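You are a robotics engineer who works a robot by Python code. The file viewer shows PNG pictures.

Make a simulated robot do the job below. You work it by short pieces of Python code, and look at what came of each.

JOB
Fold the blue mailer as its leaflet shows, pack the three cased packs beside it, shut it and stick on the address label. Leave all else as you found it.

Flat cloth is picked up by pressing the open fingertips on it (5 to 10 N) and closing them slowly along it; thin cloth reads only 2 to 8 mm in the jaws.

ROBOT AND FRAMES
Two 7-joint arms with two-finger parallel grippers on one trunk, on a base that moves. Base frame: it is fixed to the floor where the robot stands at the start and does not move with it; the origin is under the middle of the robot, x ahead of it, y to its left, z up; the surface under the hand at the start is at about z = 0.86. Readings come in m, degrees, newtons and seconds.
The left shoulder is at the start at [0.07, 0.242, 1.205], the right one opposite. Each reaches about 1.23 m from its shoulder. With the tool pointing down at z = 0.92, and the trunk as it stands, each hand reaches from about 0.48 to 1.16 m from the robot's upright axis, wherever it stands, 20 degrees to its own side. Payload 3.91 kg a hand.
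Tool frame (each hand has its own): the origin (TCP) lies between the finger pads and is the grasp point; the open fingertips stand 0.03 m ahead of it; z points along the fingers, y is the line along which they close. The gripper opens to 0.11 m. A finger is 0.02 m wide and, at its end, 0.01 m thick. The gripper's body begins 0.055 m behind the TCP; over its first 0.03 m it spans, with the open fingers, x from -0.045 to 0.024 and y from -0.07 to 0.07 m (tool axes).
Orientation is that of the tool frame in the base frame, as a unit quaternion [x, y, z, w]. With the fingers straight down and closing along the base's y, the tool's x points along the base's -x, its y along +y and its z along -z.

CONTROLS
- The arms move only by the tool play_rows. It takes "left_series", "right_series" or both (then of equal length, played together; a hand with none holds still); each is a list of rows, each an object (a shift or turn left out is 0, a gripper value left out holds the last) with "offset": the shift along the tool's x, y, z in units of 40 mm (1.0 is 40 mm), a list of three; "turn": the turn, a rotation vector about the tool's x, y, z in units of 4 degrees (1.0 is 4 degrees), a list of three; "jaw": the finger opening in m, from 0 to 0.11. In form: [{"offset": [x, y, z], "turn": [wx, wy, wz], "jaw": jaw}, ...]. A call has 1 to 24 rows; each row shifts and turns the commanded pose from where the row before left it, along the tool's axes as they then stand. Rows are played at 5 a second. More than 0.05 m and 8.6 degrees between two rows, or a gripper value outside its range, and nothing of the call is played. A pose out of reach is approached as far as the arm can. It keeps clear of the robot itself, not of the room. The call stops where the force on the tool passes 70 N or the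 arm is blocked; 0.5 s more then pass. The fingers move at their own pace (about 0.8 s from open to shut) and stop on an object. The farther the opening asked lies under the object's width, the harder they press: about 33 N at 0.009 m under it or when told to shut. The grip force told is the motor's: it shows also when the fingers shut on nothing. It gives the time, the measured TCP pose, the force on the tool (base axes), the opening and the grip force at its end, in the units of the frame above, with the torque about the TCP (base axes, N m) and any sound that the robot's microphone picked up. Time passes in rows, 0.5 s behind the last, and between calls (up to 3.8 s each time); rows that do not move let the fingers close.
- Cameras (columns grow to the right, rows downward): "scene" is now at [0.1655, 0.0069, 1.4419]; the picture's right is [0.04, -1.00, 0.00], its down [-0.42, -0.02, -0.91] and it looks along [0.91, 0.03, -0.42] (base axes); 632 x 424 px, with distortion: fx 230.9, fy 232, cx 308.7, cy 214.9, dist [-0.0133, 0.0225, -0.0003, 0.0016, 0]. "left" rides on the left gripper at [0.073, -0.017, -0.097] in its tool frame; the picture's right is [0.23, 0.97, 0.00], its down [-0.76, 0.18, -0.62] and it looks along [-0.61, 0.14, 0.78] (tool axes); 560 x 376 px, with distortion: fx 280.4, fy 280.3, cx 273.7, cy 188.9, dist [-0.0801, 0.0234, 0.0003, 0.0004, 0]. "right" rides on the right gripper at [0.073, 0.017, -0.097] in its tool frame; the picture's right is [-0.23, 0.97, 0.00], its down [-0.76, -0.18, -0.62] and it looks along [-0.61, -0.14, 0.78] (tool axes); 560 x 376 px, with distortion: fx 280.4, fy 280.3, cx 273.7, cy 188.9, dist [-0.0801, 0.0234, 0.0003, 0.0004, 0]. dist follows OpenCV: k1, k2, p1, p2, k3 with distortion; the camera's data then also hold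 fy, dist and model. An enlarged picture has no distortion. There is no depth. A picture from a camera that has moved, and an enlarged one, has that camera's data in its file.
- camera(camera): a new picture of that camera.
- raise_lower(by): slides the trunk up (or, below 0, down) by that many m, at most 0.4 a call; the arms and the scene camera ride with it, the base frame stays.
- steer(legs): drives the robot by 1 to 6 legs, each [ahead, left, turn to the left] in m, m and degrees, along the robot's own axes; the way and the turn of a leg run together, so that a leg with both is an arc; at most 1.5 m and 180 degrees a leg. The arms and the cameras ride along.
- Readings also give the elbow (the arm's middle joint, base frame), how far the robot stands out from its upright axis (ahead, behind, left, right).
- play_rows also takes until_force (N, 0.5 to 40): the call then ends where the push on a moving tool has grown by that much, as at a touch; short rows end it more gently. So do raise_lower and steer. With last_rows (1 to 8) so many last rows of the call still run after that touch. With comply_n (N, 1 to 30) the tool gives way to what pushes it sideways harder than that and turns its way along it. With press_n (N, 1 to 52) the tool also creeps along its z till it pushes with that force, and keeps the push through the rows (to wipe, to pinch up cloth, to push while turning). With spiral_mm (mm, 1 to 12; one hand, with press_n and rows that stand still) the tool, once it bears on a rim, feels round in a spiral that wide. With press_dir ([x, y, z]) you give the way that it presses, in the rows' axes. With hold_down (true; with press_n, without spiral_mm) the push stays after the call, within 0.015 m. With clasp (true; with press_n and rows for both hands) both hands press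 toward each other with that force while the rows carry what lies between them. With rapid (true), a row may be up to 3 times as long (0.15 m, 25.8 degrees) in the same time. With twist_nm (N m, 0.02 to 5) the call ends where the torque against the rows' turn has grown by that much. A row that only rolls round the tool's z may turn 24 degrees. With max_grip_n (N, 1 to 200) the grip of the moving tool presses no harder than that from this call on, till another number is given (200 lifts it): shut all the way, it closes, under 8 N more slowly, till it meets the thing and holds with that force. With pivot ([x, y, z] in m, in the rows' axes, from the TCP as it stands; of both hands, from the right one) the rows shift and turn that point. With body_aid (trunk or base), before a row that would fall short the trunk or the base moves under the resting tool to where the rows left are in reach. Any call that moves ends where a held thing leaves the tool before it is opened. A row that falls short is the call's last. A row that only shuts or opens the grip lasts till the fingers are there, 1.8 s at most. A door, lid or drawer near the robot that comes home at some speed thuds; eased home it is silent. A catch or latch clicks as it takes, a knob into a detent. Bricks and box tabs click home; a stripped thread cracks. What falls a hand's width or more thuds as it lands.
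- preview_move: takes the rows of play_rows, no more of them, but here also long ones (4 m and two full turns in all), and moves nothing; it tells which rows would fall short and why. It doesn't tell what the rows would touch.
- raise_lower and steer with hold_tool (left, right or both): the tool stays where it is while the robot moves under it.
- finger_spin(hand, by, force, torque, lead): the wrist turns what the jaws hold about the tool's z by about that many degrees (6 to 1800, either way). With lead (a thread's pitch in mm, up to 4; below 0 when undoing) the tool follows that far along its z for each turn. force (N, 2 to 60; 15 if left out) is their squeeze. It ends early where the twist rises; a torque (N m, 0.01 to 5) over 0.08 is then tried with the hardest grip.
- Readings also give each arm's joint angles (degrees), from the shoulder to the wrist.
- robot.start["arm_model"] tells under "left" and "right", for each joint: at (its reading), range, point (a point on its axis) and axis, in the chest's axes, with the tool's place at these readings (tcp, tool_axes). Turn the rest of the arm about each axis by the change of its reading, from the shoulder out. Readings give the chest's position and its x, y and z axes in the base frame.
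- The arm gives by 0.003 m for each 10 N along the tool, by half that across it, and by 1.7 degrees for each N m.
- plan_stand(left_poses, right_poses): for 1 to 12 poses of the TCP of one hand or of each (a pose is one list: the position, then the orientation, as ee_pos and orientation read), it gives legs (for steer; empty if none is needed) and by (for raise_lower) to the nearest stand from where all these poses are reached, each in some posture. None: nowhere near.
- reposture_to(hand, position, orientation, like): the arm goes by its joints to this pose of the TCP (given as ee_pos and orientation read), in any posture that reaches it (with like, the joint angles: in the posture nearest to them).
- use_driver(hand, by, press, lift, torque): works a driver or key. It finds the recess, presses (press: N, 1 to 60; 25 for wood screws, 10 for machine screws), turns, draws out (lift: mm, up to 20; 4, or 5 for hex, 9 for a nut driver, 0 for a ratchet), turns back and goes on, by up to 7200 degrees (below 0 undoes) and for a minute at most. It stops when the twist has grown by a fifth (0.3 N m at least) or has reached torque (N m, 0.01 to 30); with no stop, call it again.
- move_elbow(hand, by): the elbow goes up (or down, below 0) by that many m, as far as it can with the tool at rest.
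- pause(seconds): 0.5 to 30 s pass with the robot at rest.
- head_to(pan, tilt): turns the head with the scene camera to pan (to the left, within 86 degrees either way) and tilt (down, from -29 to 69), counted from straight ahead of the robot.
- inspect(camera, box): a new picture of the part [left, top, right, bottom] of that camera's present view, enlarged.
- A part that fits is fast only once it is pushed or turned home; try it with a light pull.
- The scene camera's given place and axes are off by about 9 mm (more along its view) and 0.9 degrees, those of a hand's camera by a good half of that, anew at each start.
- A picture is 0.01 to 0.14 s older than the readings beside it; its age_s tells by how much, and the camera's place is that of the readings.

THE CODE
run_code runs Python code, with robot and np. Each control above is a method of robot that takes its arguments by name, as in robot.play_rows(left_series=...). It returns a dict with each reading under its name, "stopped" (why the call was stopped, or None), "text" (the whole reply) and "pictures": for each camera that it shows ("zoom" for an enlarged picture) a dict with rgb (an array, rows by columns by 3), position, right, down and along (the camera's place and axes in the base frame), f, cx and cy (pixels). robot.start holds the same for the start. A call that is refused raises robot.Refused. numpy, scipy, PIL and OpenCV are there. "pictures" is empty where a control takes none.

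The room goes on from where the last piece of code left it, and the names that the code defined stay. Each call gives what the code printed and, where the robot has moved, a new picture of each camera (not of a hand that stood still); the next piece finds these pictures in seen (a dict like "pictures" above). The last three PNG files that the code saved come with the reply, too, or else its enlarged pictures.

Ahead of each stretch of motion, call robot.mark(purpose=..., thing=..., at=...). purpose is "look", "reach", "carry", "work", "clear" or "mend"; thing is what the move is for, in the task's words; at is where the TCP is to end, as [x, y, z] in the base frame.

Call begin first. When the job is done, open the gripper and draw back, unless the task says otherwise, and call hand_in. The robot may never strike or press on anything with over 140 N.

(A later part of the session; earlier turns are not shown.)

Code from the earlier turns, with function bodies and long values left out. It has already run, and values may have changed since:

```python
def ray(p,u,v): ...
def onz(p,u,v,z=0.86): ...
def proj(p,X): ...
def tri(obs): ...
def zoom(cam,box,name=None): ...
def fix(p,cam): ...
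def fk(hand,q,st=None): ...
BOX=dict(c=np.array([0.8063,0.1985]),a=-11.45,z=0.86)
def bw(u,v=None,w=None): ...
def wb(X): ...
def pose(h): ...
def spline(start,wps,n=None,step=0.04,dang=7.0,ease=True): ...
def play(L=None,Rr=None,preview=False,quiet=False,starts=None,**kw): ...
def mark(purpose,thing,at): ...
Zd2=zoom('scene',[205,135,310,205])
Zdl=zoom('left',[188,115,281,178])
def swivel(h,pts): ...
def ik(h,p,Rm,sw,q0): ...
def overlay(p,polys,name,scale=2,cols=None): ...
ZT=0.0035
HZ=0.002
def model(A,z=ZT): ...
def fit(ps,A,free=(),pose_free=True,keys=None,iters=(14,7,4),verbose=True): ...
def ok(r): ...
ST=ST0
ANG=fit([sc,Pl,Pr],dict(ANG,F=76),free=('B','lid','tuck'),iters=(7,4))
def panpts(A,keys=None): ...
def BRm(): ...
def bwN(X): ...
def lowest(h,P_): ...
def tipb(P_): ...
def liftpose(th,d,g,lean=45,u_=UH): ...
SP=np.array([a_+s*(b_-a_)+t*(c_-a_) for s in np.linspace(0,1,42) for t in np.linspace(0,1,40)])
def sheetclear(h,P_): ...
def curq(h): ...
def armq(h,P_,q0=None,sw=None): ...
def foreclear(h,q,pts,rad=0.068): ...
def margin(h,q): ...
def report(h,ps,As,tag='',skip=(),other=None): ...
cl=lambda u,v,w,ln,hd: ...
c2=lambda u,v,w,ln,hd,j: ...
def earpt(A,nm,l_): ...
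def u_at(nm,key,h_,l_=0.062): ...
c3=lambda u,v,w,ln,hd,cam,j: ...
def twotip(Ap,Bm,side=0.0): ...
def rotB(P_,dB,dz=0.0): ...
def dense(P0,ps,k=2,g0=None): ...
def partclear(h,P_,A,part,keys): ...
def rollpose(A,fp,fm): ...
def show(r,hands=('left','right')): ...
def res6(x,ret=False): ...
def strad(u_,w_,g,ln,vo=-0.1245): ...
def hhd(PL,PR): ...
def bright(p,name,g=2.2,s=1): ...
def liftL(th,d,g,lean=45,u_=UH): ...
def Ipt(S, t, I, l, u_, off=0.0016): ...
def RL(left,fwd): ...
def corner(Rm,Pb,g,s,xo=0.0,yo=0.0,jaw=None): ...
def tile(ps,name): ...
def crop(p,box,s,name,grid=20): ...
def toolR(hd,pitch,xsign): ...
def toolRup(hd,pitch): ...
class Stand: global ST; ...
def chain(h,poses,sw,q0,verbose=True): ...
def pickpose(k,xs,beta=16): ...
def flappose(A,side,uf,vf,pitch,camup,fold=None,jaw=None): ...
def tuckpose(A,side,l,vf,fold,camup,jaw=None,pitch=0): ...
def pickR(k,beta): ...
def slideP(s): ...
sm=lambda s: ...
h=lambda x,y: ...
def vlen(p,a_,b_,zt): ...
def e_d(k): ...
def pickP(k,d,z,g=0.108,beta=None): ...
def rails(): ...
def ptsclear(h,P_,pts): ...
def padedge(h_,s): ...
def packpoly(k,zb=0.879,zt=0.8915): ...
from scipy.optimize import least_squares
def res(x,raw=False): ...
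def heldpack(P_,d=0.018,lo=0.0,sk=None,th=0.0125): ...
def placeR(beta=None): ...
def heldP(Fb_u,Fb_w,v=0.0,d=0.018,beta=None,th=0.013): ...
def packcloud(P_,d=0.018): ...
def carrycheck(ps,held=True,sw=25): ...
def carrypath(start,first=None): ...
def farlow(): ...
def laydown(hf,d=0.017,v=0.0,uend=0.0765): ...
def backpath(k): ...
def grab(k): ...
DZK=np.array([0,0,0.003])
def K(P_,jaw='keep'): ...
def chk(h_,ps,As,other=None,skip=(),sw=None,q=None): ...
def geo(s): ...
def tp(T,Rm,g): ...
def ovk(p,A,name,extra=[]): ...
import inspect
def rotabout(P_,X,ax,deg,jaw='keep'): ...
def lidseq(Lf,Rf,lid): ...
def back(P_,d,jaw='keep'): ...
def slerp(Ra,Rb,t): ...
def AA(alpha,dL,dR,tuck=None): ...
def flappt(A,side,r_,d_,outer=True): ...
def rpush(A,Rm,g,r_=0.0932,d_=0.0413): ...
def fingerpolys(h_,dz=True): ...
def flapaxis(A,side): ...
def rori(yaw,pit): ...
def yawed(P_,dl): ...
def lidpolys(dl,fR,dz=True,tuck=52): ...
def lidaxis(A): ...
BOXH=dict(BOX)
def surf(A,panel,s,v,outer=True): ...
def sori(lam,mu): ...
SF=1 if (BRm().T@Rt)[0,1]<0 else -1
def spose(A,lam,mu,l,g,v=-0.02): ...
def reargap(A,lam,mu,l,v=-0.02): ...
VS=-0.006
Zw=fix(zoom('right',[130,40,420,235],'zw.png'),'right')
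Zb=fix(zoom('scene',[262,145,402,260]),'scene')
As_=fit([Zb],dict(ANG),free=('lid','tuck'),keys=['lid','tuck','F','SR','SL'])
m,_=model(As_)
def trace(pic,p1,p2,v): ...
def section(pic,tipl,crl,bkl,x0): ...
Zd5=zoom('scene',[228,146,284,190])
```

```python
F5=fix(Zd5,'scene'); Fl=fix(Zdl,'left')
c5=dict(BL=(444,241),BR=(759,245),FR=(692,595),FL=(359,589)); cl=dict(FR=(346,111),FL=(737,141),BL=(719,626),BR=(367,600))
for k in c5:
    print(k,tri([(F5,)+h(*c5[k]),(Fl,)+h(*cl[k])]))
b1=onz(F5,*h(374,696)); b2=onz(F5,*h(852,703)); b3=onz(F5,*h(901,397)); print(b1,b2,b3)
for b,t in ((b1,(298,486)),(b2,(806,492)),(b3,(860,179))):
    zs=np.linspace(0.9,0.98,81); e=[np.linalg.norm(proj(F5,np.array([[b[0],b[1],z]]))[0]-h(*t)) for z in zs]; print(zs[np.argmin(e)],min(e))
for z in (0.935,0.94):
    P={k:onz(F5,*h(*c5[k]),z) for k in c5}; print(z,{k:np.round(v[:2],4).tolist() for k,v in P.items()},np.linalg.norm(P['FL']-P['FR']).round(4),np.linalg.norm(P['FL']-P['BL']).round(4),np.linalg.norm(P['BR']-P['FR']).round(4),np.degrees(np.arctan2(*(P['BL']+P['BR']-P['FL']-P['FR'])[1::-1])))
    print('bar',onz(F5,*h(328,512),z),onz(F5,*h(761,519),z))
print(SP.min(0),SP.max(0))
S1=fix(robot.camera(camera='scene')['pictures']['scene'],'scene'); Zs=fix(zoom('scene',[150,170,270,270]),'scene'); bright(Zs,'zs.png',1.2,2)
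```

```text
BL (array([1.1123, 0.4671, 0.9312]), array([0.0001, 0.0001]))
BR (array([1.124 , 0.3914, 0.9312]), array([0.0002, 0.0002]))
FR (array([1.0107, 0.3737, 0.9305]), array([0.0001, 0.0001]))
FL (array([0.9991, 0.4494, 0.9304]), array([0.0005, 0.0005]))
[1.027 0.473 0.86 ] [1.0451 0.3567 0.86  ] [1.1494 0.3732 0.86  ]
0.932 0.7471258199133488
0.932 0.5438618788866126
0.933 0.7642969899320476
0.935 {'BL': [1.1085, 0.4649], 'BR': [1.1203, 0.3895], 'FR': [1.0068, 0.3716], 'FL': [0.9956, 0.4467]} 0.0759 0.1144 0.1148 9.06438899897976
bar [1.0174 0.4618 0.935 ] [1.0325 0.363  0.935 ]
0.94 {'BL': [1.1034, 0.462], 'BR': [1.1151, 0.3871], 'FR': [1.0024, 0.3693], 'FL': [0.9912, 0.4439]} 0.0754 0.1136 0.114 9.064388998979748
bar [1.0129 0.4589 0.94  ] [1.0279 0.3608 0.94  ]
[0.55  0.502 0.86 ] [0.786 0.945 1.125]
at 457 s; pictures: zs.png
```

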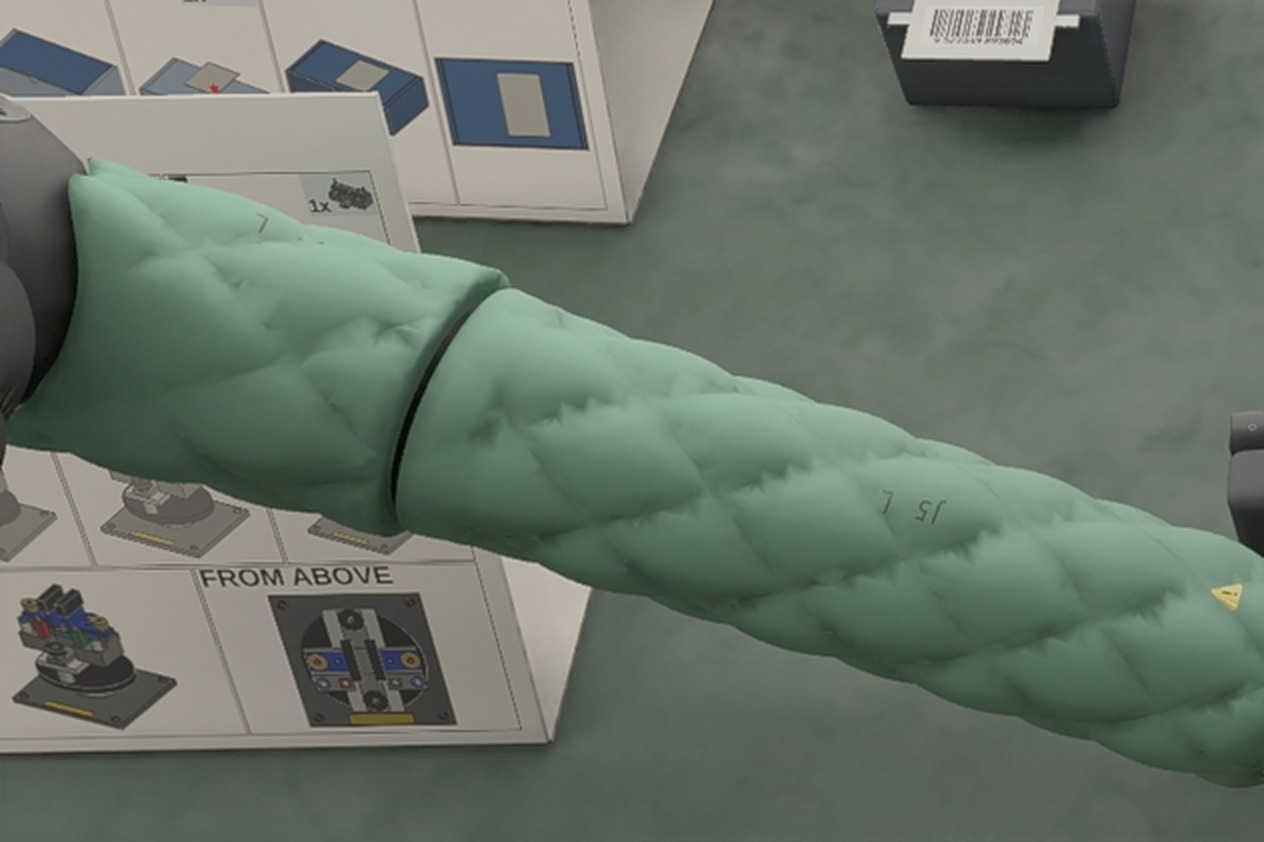

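```python
LAB=dict(FL=np.array([0.9991,0.4494,0.931]),FR=np.array([1.0107,0.3737,0.931]),BL=np.array([1.1123,0.4671,0.931]),BR=np.array([1.124,0.3914,0.931]))
LF=(LAB['FL']+LAB['FR'])/2; LH=8.9; Ld=np.array([np.cos(np.radians(LH)),np.sin(np.radians(LH)),0])
print(swivel('left',fk('left',curq('left'))[0]),curq('left'))
r=robot.preview_move(left_series=[{'offset':[0,0,-1]}]); print(r.keys())
```

```text
-3.146515298568851 [  51.6   39.9 -108.1  116.9  -37.4  -99.5  116.4]
dict_keys(['stopped', 'text', 'every row is in reach', 'pictures'])
at 457 s; pictures: scene
```

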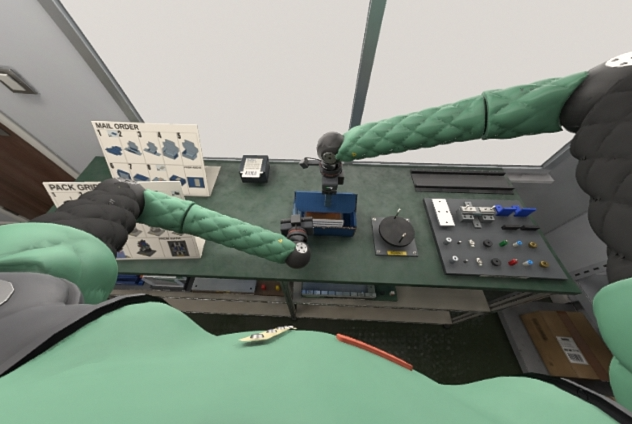

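```python
ACL=AA(0,90,90,90); BOXPTS=bwN(np.vstack(list(panpts(ACL,None).values())))
def labpose(hd,pitch,xs,off=0.0,depth=0.018,back_=0.0,g=0.03,dz=0.0):
    Rm=toolR(hd,pitch,xs); X=LF+Ld*depth+np.array([Ld[1],-Ld[0],0])*off+DZK+np.array([0,0,dz])
    return (X-(0.03+back_)*Rm[:,2],Rm,g)
for h_,hds,q0 in (('left',(9,25,40),curq('left')),('right',(9,25),np.array([60,10,-90,50,-150,50,0.]))):
  for hd in hds:
    for xs in (1,-1):
        P_=labpose(hd,5,xs,off=0.0 if hd<20 else 0.02)
        row=[]
        for sw in (-20,0,20,45,70):
            best=None
            for j7 in (-90,0,90):
                q_=q0.copy(); q_[6]=j7
                q,e,_=ik(h_,P_[0],P_[1],sw,q_)
                if e<0.01 and (best is None or margin(h_,q)>margin(h_,best)): best=q
            if best is None: row.append(f'{sw}:x'); continue
            row.append(f"{sw}:sheet{foreclear(h_,best,SP)} box{foreclear(h_,best,BOXPTS)} {np.round(best[3:]).astype(int).tolist()}")
        print(h_,hd,xs,'hand/sheet',sheetclear(h_,P_),'hand/box',ptsclear(h_,P_,BOXPTS),'low',lowest(h_,P_)); print('   ',' | '.join(row))
```

```text
left 9 1 hand/sheet 99 hand/box {} low (np.float64(49.6), np.float64(24.6))
    -20:sheet-4 box133 [97, -54, -46, 16] | 0:sheet-17 box133 [97, -49, -58, 28] | 20:sheet-20 box133 [97, -42, -69, 40] | 45:sheet-7 box133 [97, -31, -81, 56] | 70:sheet-2 box134 [97, -29, -82, 59]
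left 9 -1 hand/sheet 99 hand/box {} low (np.float64(49.6), np.float64(24.6))
    -20:sheet-4 box134 [97, -54, -46, -164] | 0:sheet-17 box134 [97, -49, -58, -152] | 20:sheet-20 box134 [97, -42, -69, -140] | 45:sheet-7 box134 [97, -31, -81, -124] | 70:sheet-2 box134 [97, -29, -82, -121]
left 25 1 hand/sheet 166 hand/box {} low (np.float64(49.6), np.float64(24.6))
    -20:sheet25 box54 [96, -47, -69, 14] | 0:sheet10 box54 [96, -37, -79, 26] | 20:sheet9 box54 [96, -26, -87, 39] | 45:sheet47 box54 [96, -10, -93, 58] | 70:sheet55 box54 [96, -8, -94, 60]
left 25 -1 hand/sheet 193 hand/box {} low (np.float64(49.6), np.float64(24.6))
    -20:sheet25 box54 [96, -47, -69, -166] | 0:sheet10 box54 [96, -37, -79, -154] | 20:sheet9 box54 [96, -26, -87, -141] | 45:sheet47 box54 [96, -10, -93, -122] | 70:sheet55 box54 [96, -8, -94, -120]
left 40 1 hand/sheet 194 hand/box {'wrist': -10} low (np.float64(49.6), np.float64(24.6))
    -20:sheet32 box4 [93, -40, -87, 15] | 0:sheet18 box4 [93, -27, -95, 28] | 20:sheet23 box4 [93, -12, -100, 42] | 45:sheet91 box4 [93, 8, -101, 61] | 70:sheet100 box4 [93, 11, -100, 63]
left 40 -1 hand/sheet 235 hand/box {'wrist': -10, 'cam': 29} low (np.float64(49.6), np.float64(24.6))
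    -20:sheet32 box4 [93, -40, -87, -165] | 0:sheet18 box4 [93, -27, -95, -152] | 20:sheet22 box4 [93, -12, -100, -138] | 45:sheet91 box4 [93, 8, -101, -119] | 70:sheet100 box4 [93, 11, -100, -117]
right 9 1 hand/sheet 99 hand/box {} low (np.float64(49.6), np.float64(24.6))
    -20:x | 0:x | 20:x | 45:x | 70:x
right 9 -1 hand/sheet 99 hand/box {} low (np.float64(49.6), np.float64(24.6))
    -20:sheet104 box32 [57, -36, -70, 19] | 0:sheet104 box52 [57, -21, -75, 29] | 20:sheet104 box74 [57, -6, -77, 38] | 45:x | 70:x
right 25 1 hand/sheet 155 hand/box {} low (np.float64(49.6), np.float64(24.6))
    -20:sheet181 box-5 [66, -43, -54, -161] | 0:sheet181 box10 [66, -33, -61, -150] | 20:sheet181 box24 [66, -21, -66, -139] | 45:sheet181 box39 [66, -7, -69, -125] | 70:sheet181 box39 [66, -7, -69, -125]
right 25 -1 hand/sheet 193 hand/box {} low (np.float64(49.6), np.float64(24.6))
    -20:sheet181 box-5 [66, -43, -54, 19] | 0:sheet181 box10 [66, -33, -61, 30] | 20:sheet181 box24 [66, -21, -66, 41] | 45:sheet181 box39 [66, -7, -69, 55] | 70:sheet181 box39 [66, -7, -69, 55]
at 457 s; pictures: none, as the robot has not moved
```

```python
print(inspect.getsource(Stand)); print(ST['robot x, y, heading'],ST['stands out'],ST['chest position'])
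bx,by,byaw=ST['robot x, y, heading']
for dx,dy in ((0,-0.1),(0,-0.16),(0,-0.22),(-0.1,-0.1),(-0.1,-0.16),(-0.15,-0.08)):
    with Stand(bx+dx,by+dy,byaw,ST['chest position'][2]):
        for hd in (9,18):
            P_=labpose(hd,5,1,off=0.0 if hd<12 else 0.008); row=[]
            for sw in (-20,0,20,45):
                q,e,_=ik('left',P_[0],P_[1],sw,np.array([50,40,-100,90,-45,-60,30.]))
                row.append(f"{sw}:{foreclear('left',q,SP)}{'x' if e>0.01 else ''} {np.round(q[3:]).astype(int).tolist()}")
            print(dx,dy,hd,' | '.join(row))
```

```text
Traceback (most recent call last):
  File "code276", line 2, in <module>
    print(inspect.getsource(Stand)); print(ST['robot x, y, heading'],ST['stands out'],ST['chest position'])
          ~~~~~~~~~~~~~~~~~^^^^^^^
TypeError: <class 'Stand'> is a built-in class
at 457 s; pictures: none, as the robot has not moved
```

```python
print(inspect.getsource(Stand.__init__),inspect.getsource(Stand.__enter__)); print(ST['robot x, y, heading'],ST['stands out'],ST['chest position'])
bx,by,byaw=ST['robot x, y, heading']
for dx,dy in ((0,-0.1),(0,-0.16),(0,-0.22),(-0.1,-0.1),(-0.1,-0.16),(-0.15,-0.08)):
    with Stand(bx+dx,by+dy,byaw,ST['chest position'][2]):
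        for hd in (9,18):
            P_=labpose(hd,5,1,off=0.0 if hd<12 else 0.008); row=[]
            for sw in (-20,0,20,45):
                q,e,_=ik('left',P_[0],P_[1],sw,np.array([50,40,-100,90,-45,-60,30.]))
                row.append(f"{sw}:{foreclear('left',q,SP)}{'x' if e>0.01 else ''} {np.round(q[3:]).astype(int).tolist()}")
            print(dx,dy,hd,' | '.join(row))
```

```text
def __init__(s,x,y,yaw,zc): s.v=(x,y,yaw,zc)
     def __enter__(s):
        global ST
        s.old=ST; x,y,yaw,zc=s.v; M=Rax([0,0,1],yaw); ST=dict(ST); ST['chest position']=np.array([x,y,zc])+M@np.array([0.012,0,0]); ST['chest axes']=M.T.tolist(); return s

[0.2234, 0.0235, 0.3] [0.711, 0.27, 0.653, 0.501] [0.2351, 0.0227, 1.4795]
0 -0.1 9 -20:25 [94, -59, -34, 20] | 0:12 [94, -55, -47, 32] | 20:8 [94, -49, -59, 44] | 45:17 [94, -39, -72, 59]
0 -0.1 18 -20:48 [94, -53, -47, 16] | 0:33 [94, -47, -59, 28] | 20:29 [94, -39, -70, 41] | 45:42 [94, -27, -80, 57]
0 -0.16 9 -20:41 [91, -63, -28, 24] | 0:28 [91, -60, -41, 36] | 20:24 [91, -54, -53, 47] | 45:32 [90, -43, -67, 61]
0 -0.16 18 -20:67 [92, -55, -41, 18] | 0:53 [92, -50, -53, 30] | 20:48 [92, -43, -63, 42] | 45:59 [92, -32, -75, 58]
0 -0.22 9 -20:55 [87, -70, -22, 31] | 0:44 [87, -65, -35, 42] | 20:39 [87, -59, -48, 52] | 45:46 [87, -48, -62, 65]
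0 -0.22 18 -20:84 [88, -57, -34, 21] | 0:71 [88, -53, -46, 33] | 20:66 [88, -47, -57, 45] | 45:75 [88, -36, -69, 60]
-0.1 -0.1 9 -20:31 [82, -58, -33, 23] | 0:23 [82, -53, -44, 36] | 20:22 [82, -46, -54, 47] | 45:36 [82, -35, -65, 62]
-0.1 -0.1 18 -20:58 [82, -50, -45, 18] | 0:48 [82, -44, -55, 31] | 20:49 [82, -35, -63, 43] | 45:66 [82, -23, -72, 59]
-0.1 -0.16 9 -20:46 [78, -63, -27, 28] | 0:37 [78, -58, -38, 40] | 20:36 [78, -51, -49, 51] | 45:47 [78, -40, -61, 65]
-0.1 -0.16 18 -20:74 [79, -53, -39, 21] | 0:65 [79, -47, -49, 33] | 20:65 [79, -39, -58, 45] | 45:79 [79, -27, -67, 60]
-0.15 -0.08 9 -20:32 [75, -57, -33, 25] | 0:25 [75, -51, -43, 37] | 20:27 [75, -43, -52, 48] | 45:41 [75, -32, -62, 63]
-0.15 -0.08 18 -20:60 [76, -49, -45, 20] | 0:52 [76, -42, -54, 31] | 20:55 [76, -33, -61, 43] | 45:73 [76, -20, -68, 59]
at 457 s; pictures: none, as the robot has not moved
```

```python
uu=BRm()[:,0]; vv=BRm()[:,1]; ww=np.array([0,0,1.])
PR0=pose('right'); PL0=pose('left')
pR=[(PR0[0]+0.0028*uu,PR0[1],0.050)]*2
dL_=-uu*0.985+ww*0.15+vv*0.04
pL=[(PL0[0],PL0[1],0.0)]*2+[(PL0[0],PL0[1],0.032)]*2+[(PL0[0]+dL_*s,PL0[1],0.032) for s in (0.012,0.035,0.06,0.075)]
A=dict(ANG,dL=89,tuck=108)
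q=chk('left',pL[3:],[A]*5,other=pR[0])
mark('clear','left side flap of the lid',pL[-1][0])
r=ok(play(L=pL,Rr=pR)); print(r['left_moment'],r['right_moment'])
Zw=fix(zoom('right',[130,40,420,235],'zw.png'),'right')
Zb=fix(zoom('scene',[262,145,402,260]),'scene'); bright(Zb,'zb.png',1.4,2)
Lc=fix(robot.camera(camera='left')['pictures']['left'],'left'); bright(Lc,'l0.png',2,2)
```

```text
0 [-0.01   0.107  0.106] {'f-/tuck': 10.2, 'f+/dL': 8.2} {} low 15 fore 88 m 16 [116, -37, -99, 117] 56 
1 [-0.022  0.107  0.107] {'f-/tuck': 10.0, 'f+/dL': 9.9} {} low 16 fore 90 m 15 [117, -37, -100, 117] 65 
2 [-0.045  0.108  0.111] {'f-/tuck': 11.1} {} low 20 fore 94 m 12 [119, -38, -103, 117] 83 
3 [-0.069  0.109  0.115] {} {} low 24 fore 93 m 9 [121, -39, -106, 117] 90 
4 [-0.084  0.11   0.117] {} {} low 26 fore 92 m 7 [122, -39, -108, 118] 94 
t 460.1 stopped: None
  left TCP(box) [-0.1133  0.1072  0.1252] z [ 0.9844  0.098  -0.1462] F(box) [ 0.3  0.2 -0.4] gap 0.0321 grip 0.0 q [44.9, 41.5, -105.7, 123.8, -43.4, -103.9, 111.2] elb [0.5837, 0.5959, 1.1667]
  right TCP(box) [-0.0109 -0.0052  0.193 ] z [-0.0117 -0.0079 -0.9999] F(box) [-1.8 -1.2  2.5] gap 0.0501 grip 1.4 q [89.4, 22.2, -114.8, 107.2, -98.4, 66.7, -9.7] elb [0.8073, -0.3922, 1.4531]
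  > left joints allow a turn about the tool's z of: [300.0, -70.0]
  > right joints allow a turn about the tool's z of: [180.0, -160.0]
  > stops so far: 2, the hardest at 138 N
[0.03, 0.0, -0.04] [-0.03, 0.15, 0.05]
at 460 s; pictures: scene, right, left, zw.png, zb.png, l0.png
```

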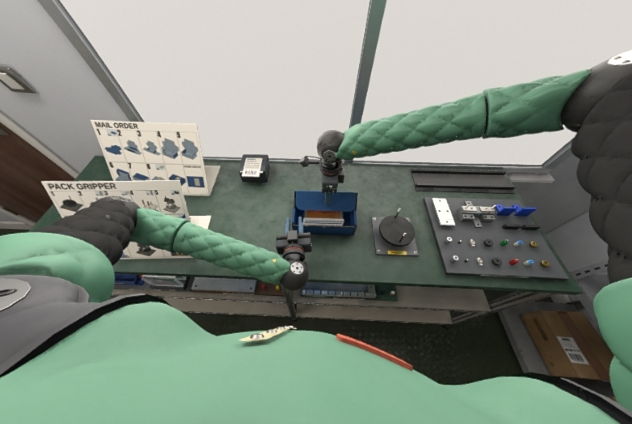

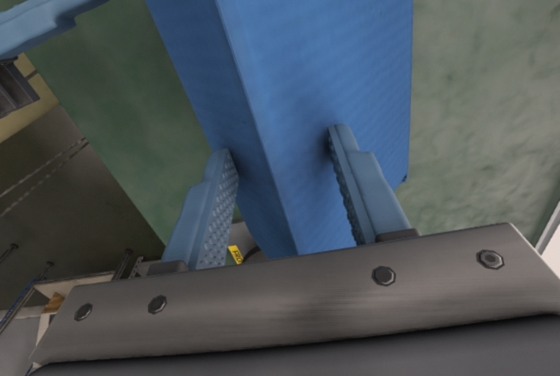

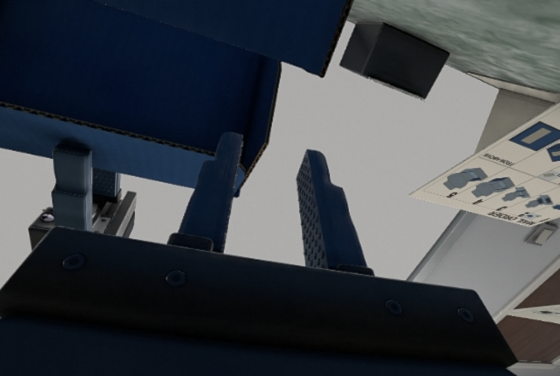

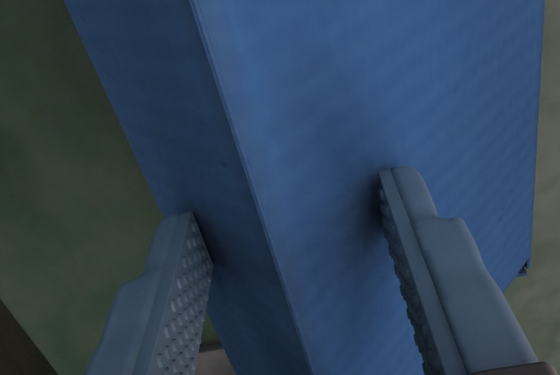

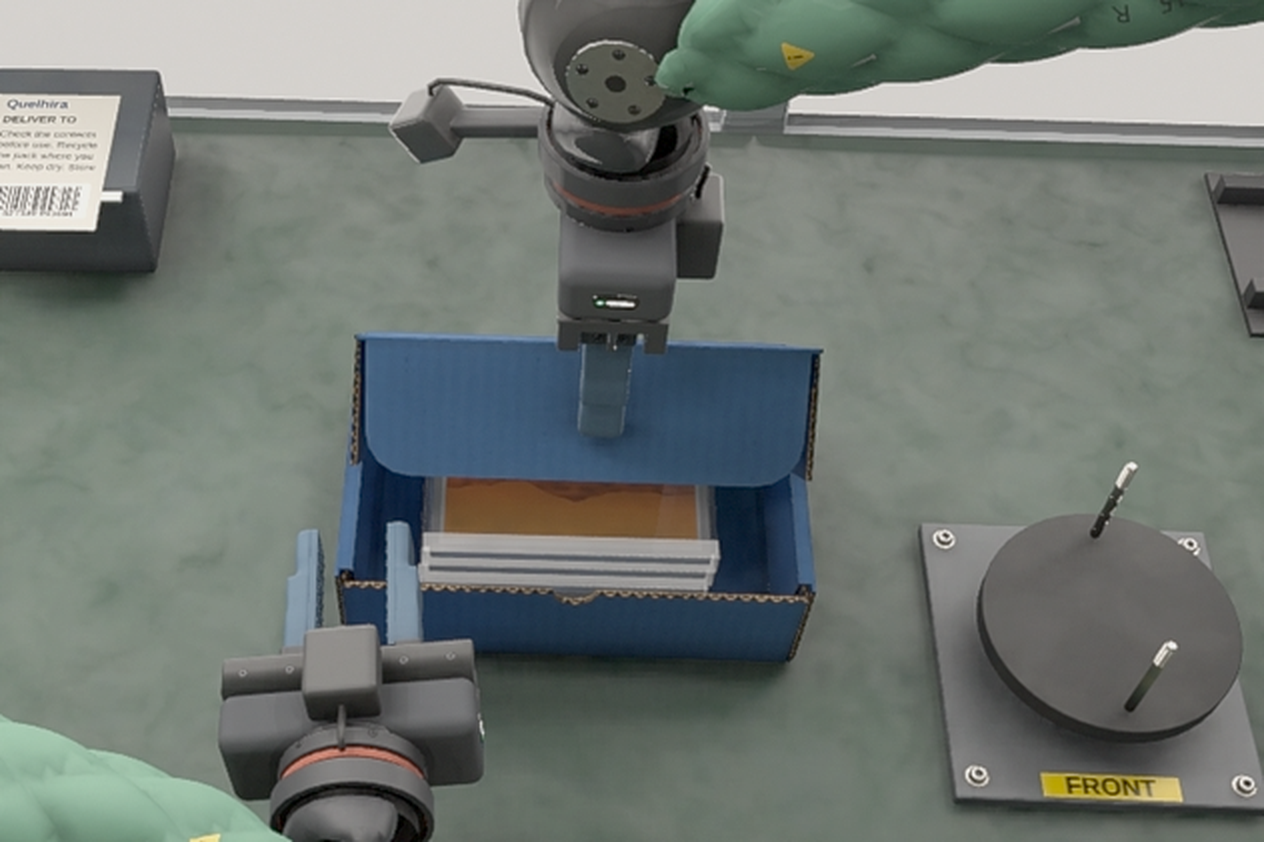

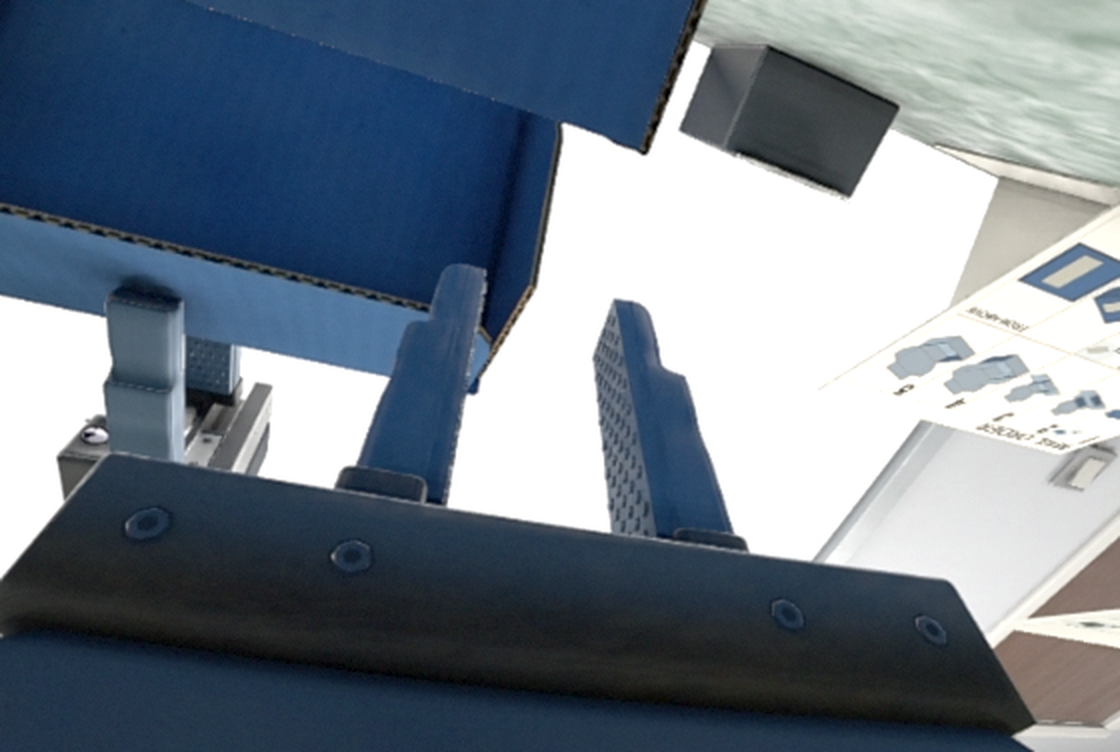

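```python
def section(pic,tipl,crl,bkl,x0,o=0.0016):
    Ls=[trace(pic,*l,VS) for l in (tipl,crl,bkl)]; print([round(float(l[2]),1) for l in Ls])
    Ff=wb(padedge('right',SF)-DZK)[[0,2]]; Fr=wb(padedge('right',-SF)-DZK)[[0,2]]
    def geo(x):
        H=np.array([x[0],x[3]]); a_=np.radians(x[1]); e=np.array([-np.cos(a_),np.sin(a_)]); no=np.array([np.sin(a_),np.cos(a_)])
        b_=a_-np.radians(x[2]); t=np.array([-np.cos(b_),np.sin(b_)]); nt=np.array([np.sin(b_),np.cos(b_)])
        C=H+0.154*e; return H,e,no,t,nt,C
    def f(x):
        H,e,no,t,nt,C=geo(x)
        back_=abs(Ls[2][0]@H-Ls[2][1])-o
        return 1000*np.array([Ls[0][0]@(C+0.0655*t+o*nt)-Ls[0][1],Ls[1][0]@(C+o*nt)-Ls[1][1],back_,(Ff-C)@nt-o+0.0008,((Fr-C)@no-o+0.0008)*0.7,(x[3]-0.0745)*0.5])
    s=least_squares(f,x0); H,e,no,t,nt,C=geo(s.x)
    print('H',H.round(4),'alpha',s.x[1].round(1),'tuck',s.x[2].round(1),'res',s.fun.round(1),'l',((Ff-C)@t).round(4),'rear gap',((Fr-C)@no-o).round(4),'rear s',(-(Fr-C)@e).round(4),'tip radius',np.linalg.norm(C+0.0655*t+o*nt-H).round(4))
    return s.x
xs=section(Zw,((64,0),(163,215)),((189,0),(305,375)),((546,0),(529,262)),[0.083,50,100,0.0745])
Zb=fix(zoom('scene',[272,170,382,250]),'scene')
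As_=fit([Zb],dict(ANG,dL=89,dR=89,tuck=105,F=86),free=('lid','F'),keys=['lid','F','SR','SL','dL','dR']); BOXS=dict(BOX)
m,_=model(As_); overlay(Zb,[bw(v) for v in m.values()]+fingerpolys('right'),'zb.png'); BOX.update(BOXH); print(wb(np.r_[BOXS['c'],0.86]))
```

```text
[-1.2, -0.3, -0.7]
H [0.0876 0.0734] alpha 49.2 tuck 102.0 res [-0.1  0.2 -0.2 -0.2 -0.2 -0.6] l 0.0378 rear gap -0.0011 rear s 0.0404 tip radius 0.1559
fit n [174] med mm 0.56 {'c': array([0.8918, 0.0706]), 'a': np.float64(7.457587977907971), 'z': 0.86} {'lid': 38.5, 'F': 84.1}
[0.0065 0.0046 0.    ]
at 460 s; pictures: zb.png
```

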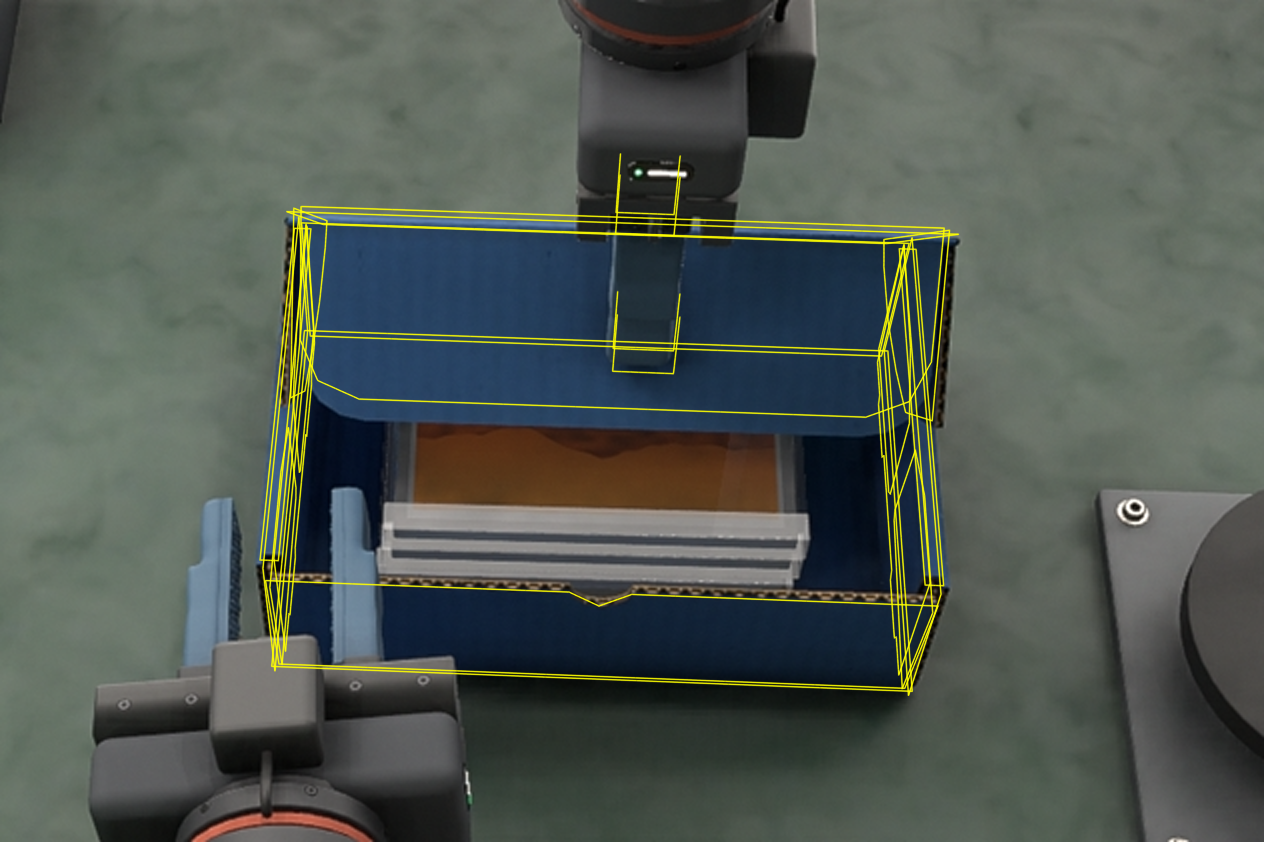

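```python
BOX['c']=bw(xs[0]-0.0805,0.001,0)[:2]; BOX['a']=6.9; BOXH=dict(BOX)
ANG.update(B=89.5,F=86.5,dL=89,dR=89); alpha=49.2; ANG.update(AA(alpha,89,89,102))
XLH,ALH=lidaxis(ANG); print(wb(XLH-DZK))
uu=BRm()[:,0]; vv=BRm()[:,1]
PR0=pose('right'); GR3=(PR0[0]+0.0016*uu,PR0[1],0.0465)
mid=labpose(14,5,1,off=0.045,back_=0.15,g=0.03,dz=0.008); PL0=pose('left')
w1=tp((-0.088,0.19,0.118),slerp(PL0[1],mid[1],0.35),0.03); w2=tp((-0.06,0.262,0.108),slerp(PL0[1],mid[1],0.75),0.03)
pL=spline(PL0,[w1,w2,mid],step=0.03,dang=8.2); n=len(pL); print(n,tipb(mid))
al=alpha-(alpha-27.5)*np.interp(np.arange(1,n+1),[0,2,3,n-2,n],[0,0.03,0.1,0.9,1])
pR=[rotabout(GR3,XLH,ALH,alpha-a) for a in al]
As=[AA(a,89,89,104) for a in al]
q=chk('left',pL,As,other=pR)
qq=None
for p_ in pL[::3]+[pL[-1]]:
    print([foreclear('left',armq('left',p_,sw=s_),SP) for s_ in (-15,0,20)],end=' ')
q=chk('right',pR[::4]+[pR[-1]],As[::4]+[As[-1]])
r=play(L=pL,Rr=pR,preview=True)
```

```text
[0.0803 0.     0.0748]
13 [0.024 0.266 0.095]
0 [-0.091  0.122  0.118] {} {} low 27 fore 120 m 13 [124, -44, -102, 107] 105 
1 [-0.091  0.142  0.118] {} {} low 24 fore 134 m 15 [124, -46, -100, 98] 124 
2 [-0.091  0.162  0.118] {} {} low 23 fore 144 m 18 [125, -47, -97, 90] 136 
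3 [-0.089  0.18   0.118] {} {} low 25 fore 152 m 19 [125, -49, -95, 81] 142 
4 [-0.087  0.198  0.118] {} {} low 27 fore 159 m 19 [125, -50, -92, 73] 151 
5 [-0.083  0.216  0.117] {} {} low 30 fore 163 m 19 [125, -51, -89, 64] 161 
6 [-0.077  0.234  0.115] {} {} low 34 fore 163 m 19 [125, -53, -85, 56] 173 
7 [-0.07   0.249  0.112] {} {} low 38 fore 159 m 20 [124, -54, -82, 48] 171 
8 [-0.062  0.26   0.109] {} {} low 43 fore 153 m 21 [123, -54, -80, 40] 165 
9 [-0.048  0.266  0.105] {} {} low 48 fore 143 m 22 [122, -54, -78, 33] 153 
10 [-0.02   0.268  0.1  ] {} {} low 47 fore 123 m 25 [119, -53, -76, 25] 137 
11 [0.009 0.267 0.095] {} {} low 44 fore 105 m 28 [116, -52, -74, 19] 129 
12 [0.024 0.266 0.092] {} {} low 42 fore 96 m 30 [114, -52, -74, 16] 124 
[130, 91, 87] [160, 131, 99] [168, 147, 121] [147, 132, 114] [99, 86, 74] [99, 86, 74] 0 [-0.017 -0.006  0.159] {'f+/lid': -1.1, 'f-/tuck': -1.7} {} low 159 fore 124 m 32 [106, -98, 67, -11]  
1 [-0.026 -0.006  0.148] {'f+/lid': -1.1, 'f-/tuck': -1.7} {} low 145 fore 124 m 31 [109, -107, 65, -4]  
2 [-0.036 -0.006  0.132] {'f+/lid': -1.1, 'f-/tuck': -1.7} {} low 123 fore 124 m 29 [113, -121, 66, 5]  
3 [-0.041 -0.006  0.118] {'f+/lid': -1.1, 'f-/tuck': -1.7} {} low 106 fore 123 m 27 [115, -132, 67, 12]  
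4 [-0.041 -0.006  0.118] {'f+/lid': -1.1, 'f-/tuck': -1.7} {} low 106 fore 123 m 27 [115, -132, 67, 12]  
preview 13 every row is in reach
at 460 s; pictures: scene
```

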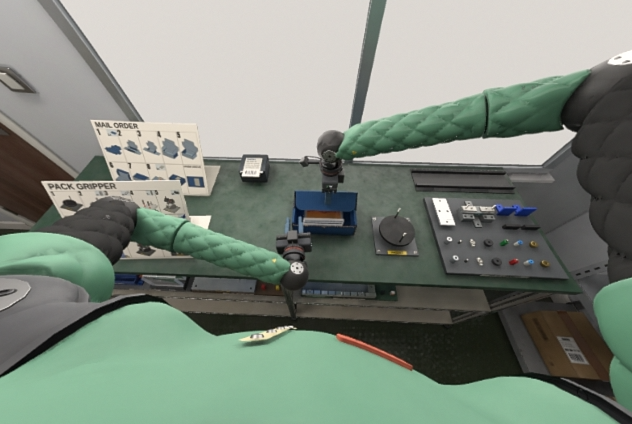

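```python
mark('reach','address label',mid[0])
r=ok(play(L=pL,quiet=None))
al=[49.2,47,44,41,38,35,32,29.5,27.5]
pR=[rotabout(GR3,XLH,ALH,alpha-a) for a in al]
mark('work','lid',pR[-1][0])
r=ok(play(Rr=pR,until_force=7,quiet=None)); print(r['right_moment'])
Zw=fix(zoom('right',[130,40,420,235],'zw.png'),'right')
Zb=fix(zoom('scene',[272,180,382,255]),'scene'); bright(Zb,'zb.png',1.5,2)
```

```text
t 463.2 stopped: None
  left TCP(box) [-0.0054  0.2604  0.0976] z [ 0.9886  0.1244 -0.0844] F(box) [ 0.2 -0.6  0.4] gap 0.0302 grip 0.0 q [61.9, 51.3, -121.4, 115.2, -38.1, -94.5, 36.2] elb [0.5997, 0.6659, 1.2895]
  > left joints allow a turn about the tool's z of: [220.0, -150.0]
  > stops so far: 2, the hardest at 138 N
t 466.0 stopped: None
  right TCP(box) [-0.0512 -0.0073  0.1502] z [ 0.3606 -0.0018 -0.9327] F(box) [-1.2 -0.9  2.2] gap 0.0469 grip 2.5 q [86.9, 22.2, -121.1, 116.5, -132.3, 66.2, 13.6] elb [0.8053, -0.3947, 1.4319]
  > right joints allow a turn about the tool's z of: [210.0, -210.0]
  > stops so far: 2, the hardest at 138 N
[0.01, 0.05, 0.0]
at 466 s; pictures: scene, right, left, zw.png, zb.png
```

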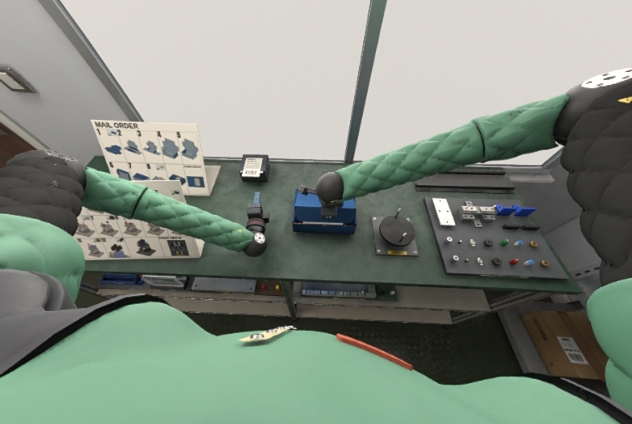

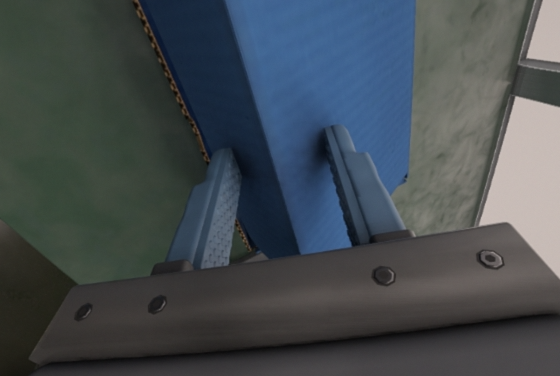

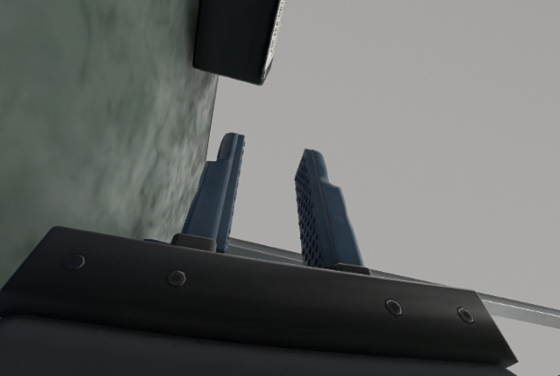

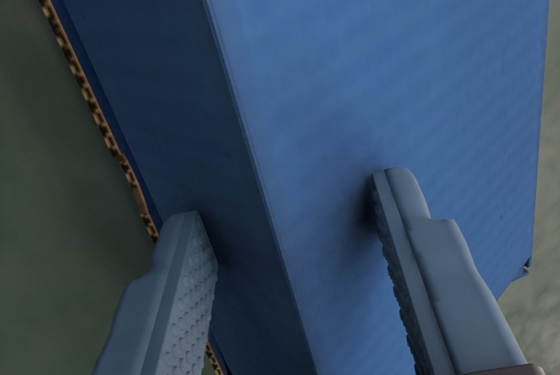

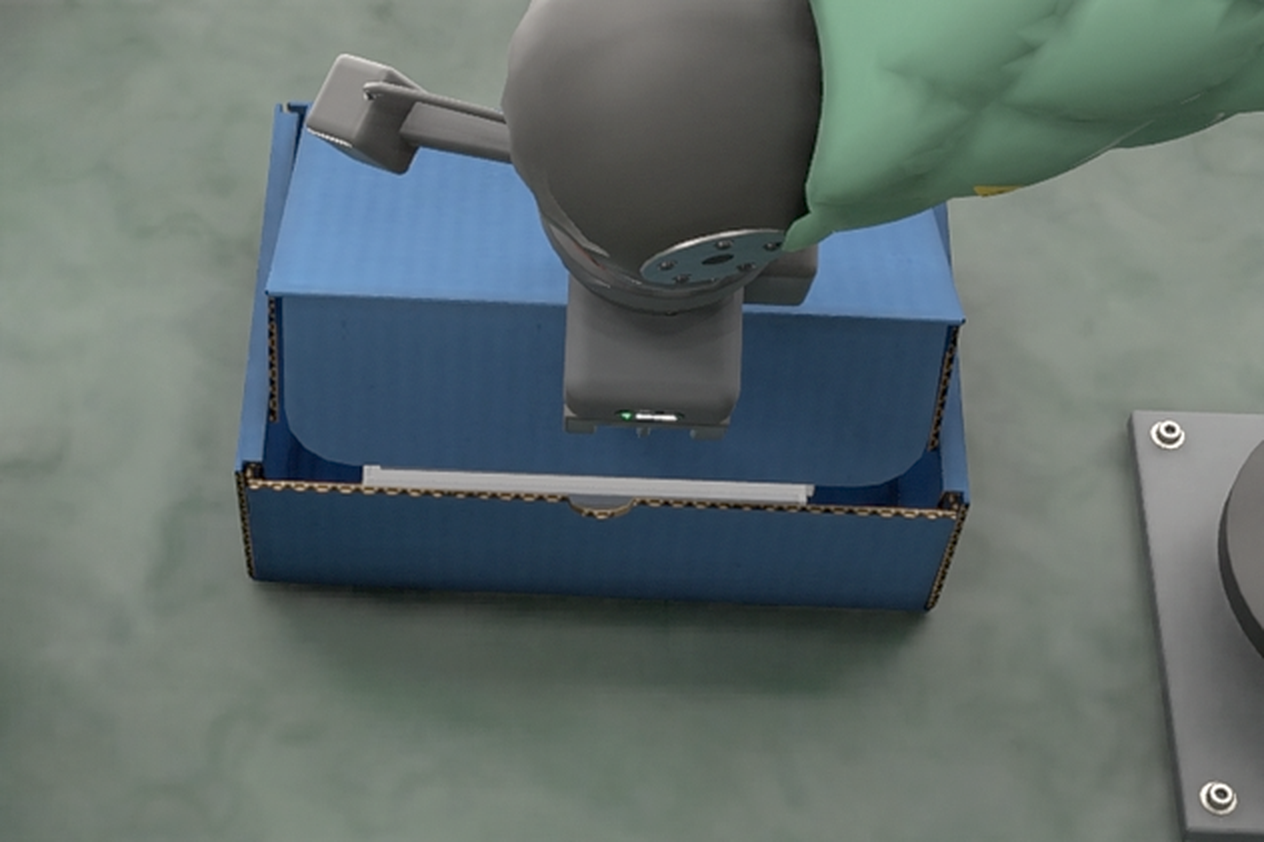

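```python
bright(Zw,'zw.png',2.2,2)
xs=section(Zw,((62,0),(163,222)),((203,0),(312,375)),((549,0),(531,262)),[0.08,27,104,0.0745])
n_,c_,sk=trace(Zw,(52,0),(157,232),VS); print('wall inner top u at w=.0745',(c_-n_[1]*0.0745)/n_[0],sk)
print(wb(padedge('right',SF)-DZK),wb(padedge('right',-SF)-DZK))
```

```text
[-0.5, 0.3, -0.1]
H [0.0869 0.0732] alpha 27.2 tuck 98.3 res [ 0.   0.3 -0.2  0.1 -0.4 -0.6] l 0.0351 rear gap -0.0014 rear s 0.0354 tip radius 0.16
wall inner top u at w=.0745 -0.07602532356973464 0.20573191625144985
[-0.0622 -0.0073  0.1108] [-0.0185 -0.0075  0.1277]
at 466 s; pictures: zw.png
```

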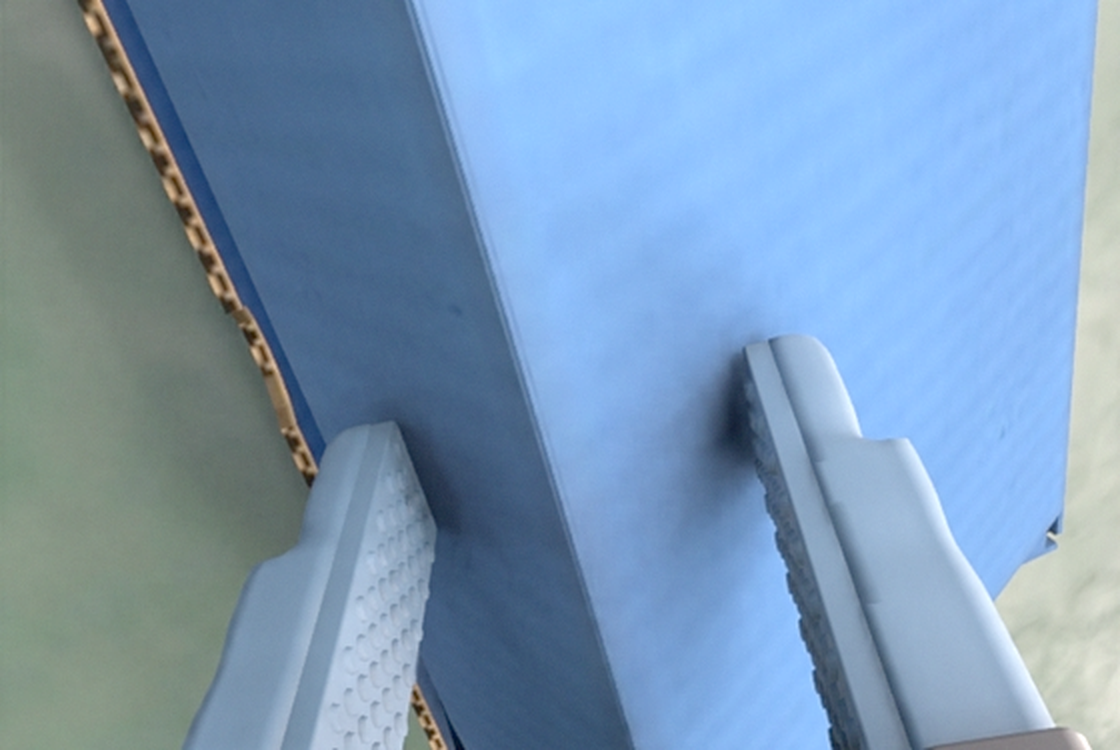

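```python
BOX['c']=bw(xs[0]-0.0803,0,0)[:2]; BOXH=dict(BOX); alpha=27.2
XLH,ALH=lidaxis(ANG); PR0=pose('right')+(None,)
al=[25.5,23.5,21.5,20,18.5]
pR=[rotabout(PR0,XLH,ALH,alpha-a) for a in al]
pR=[(p_[0]+uu*0.0004*(i+1),p_[1],None) for i,p_ in enumerate(pR)]
mark('work','lid',pR[-1][0])
r=ok(play(Rr=pR,until_force=5,quiet=None)); print(r['right_moment'])
Zw=fix(zoom('right',[130,40,420,235]),'right'); bright(Zw,'zw.png',2.0,2)
Zb=fix(zoom('scene',[272,180,382,255]),'scene'); bright(Zb,'zb.png',1.5,2)
```

```text
t 467.6 stopped: None
  right TCP(box) [-0.0673 -0.0067  0.1282] z [ 0.4978 -0.0089 -0.8672] F(box) [-2.4 -0.   2. ] gap 0.0464 grip 1.2 q [83.9, 21.6, -123.2, 117.8, -146.1, 70.2, 20.8] elb [0.8032, -0.3913, 1.3994]
  > right joints allow a turn about the tool's z of: [190.0, -220.0]
  > stops so far: 2, the hardest at 138 N
[0.01, 0.09, 0.05]
at 468 s; pictures: scene, right, zw.png, zb.png
```

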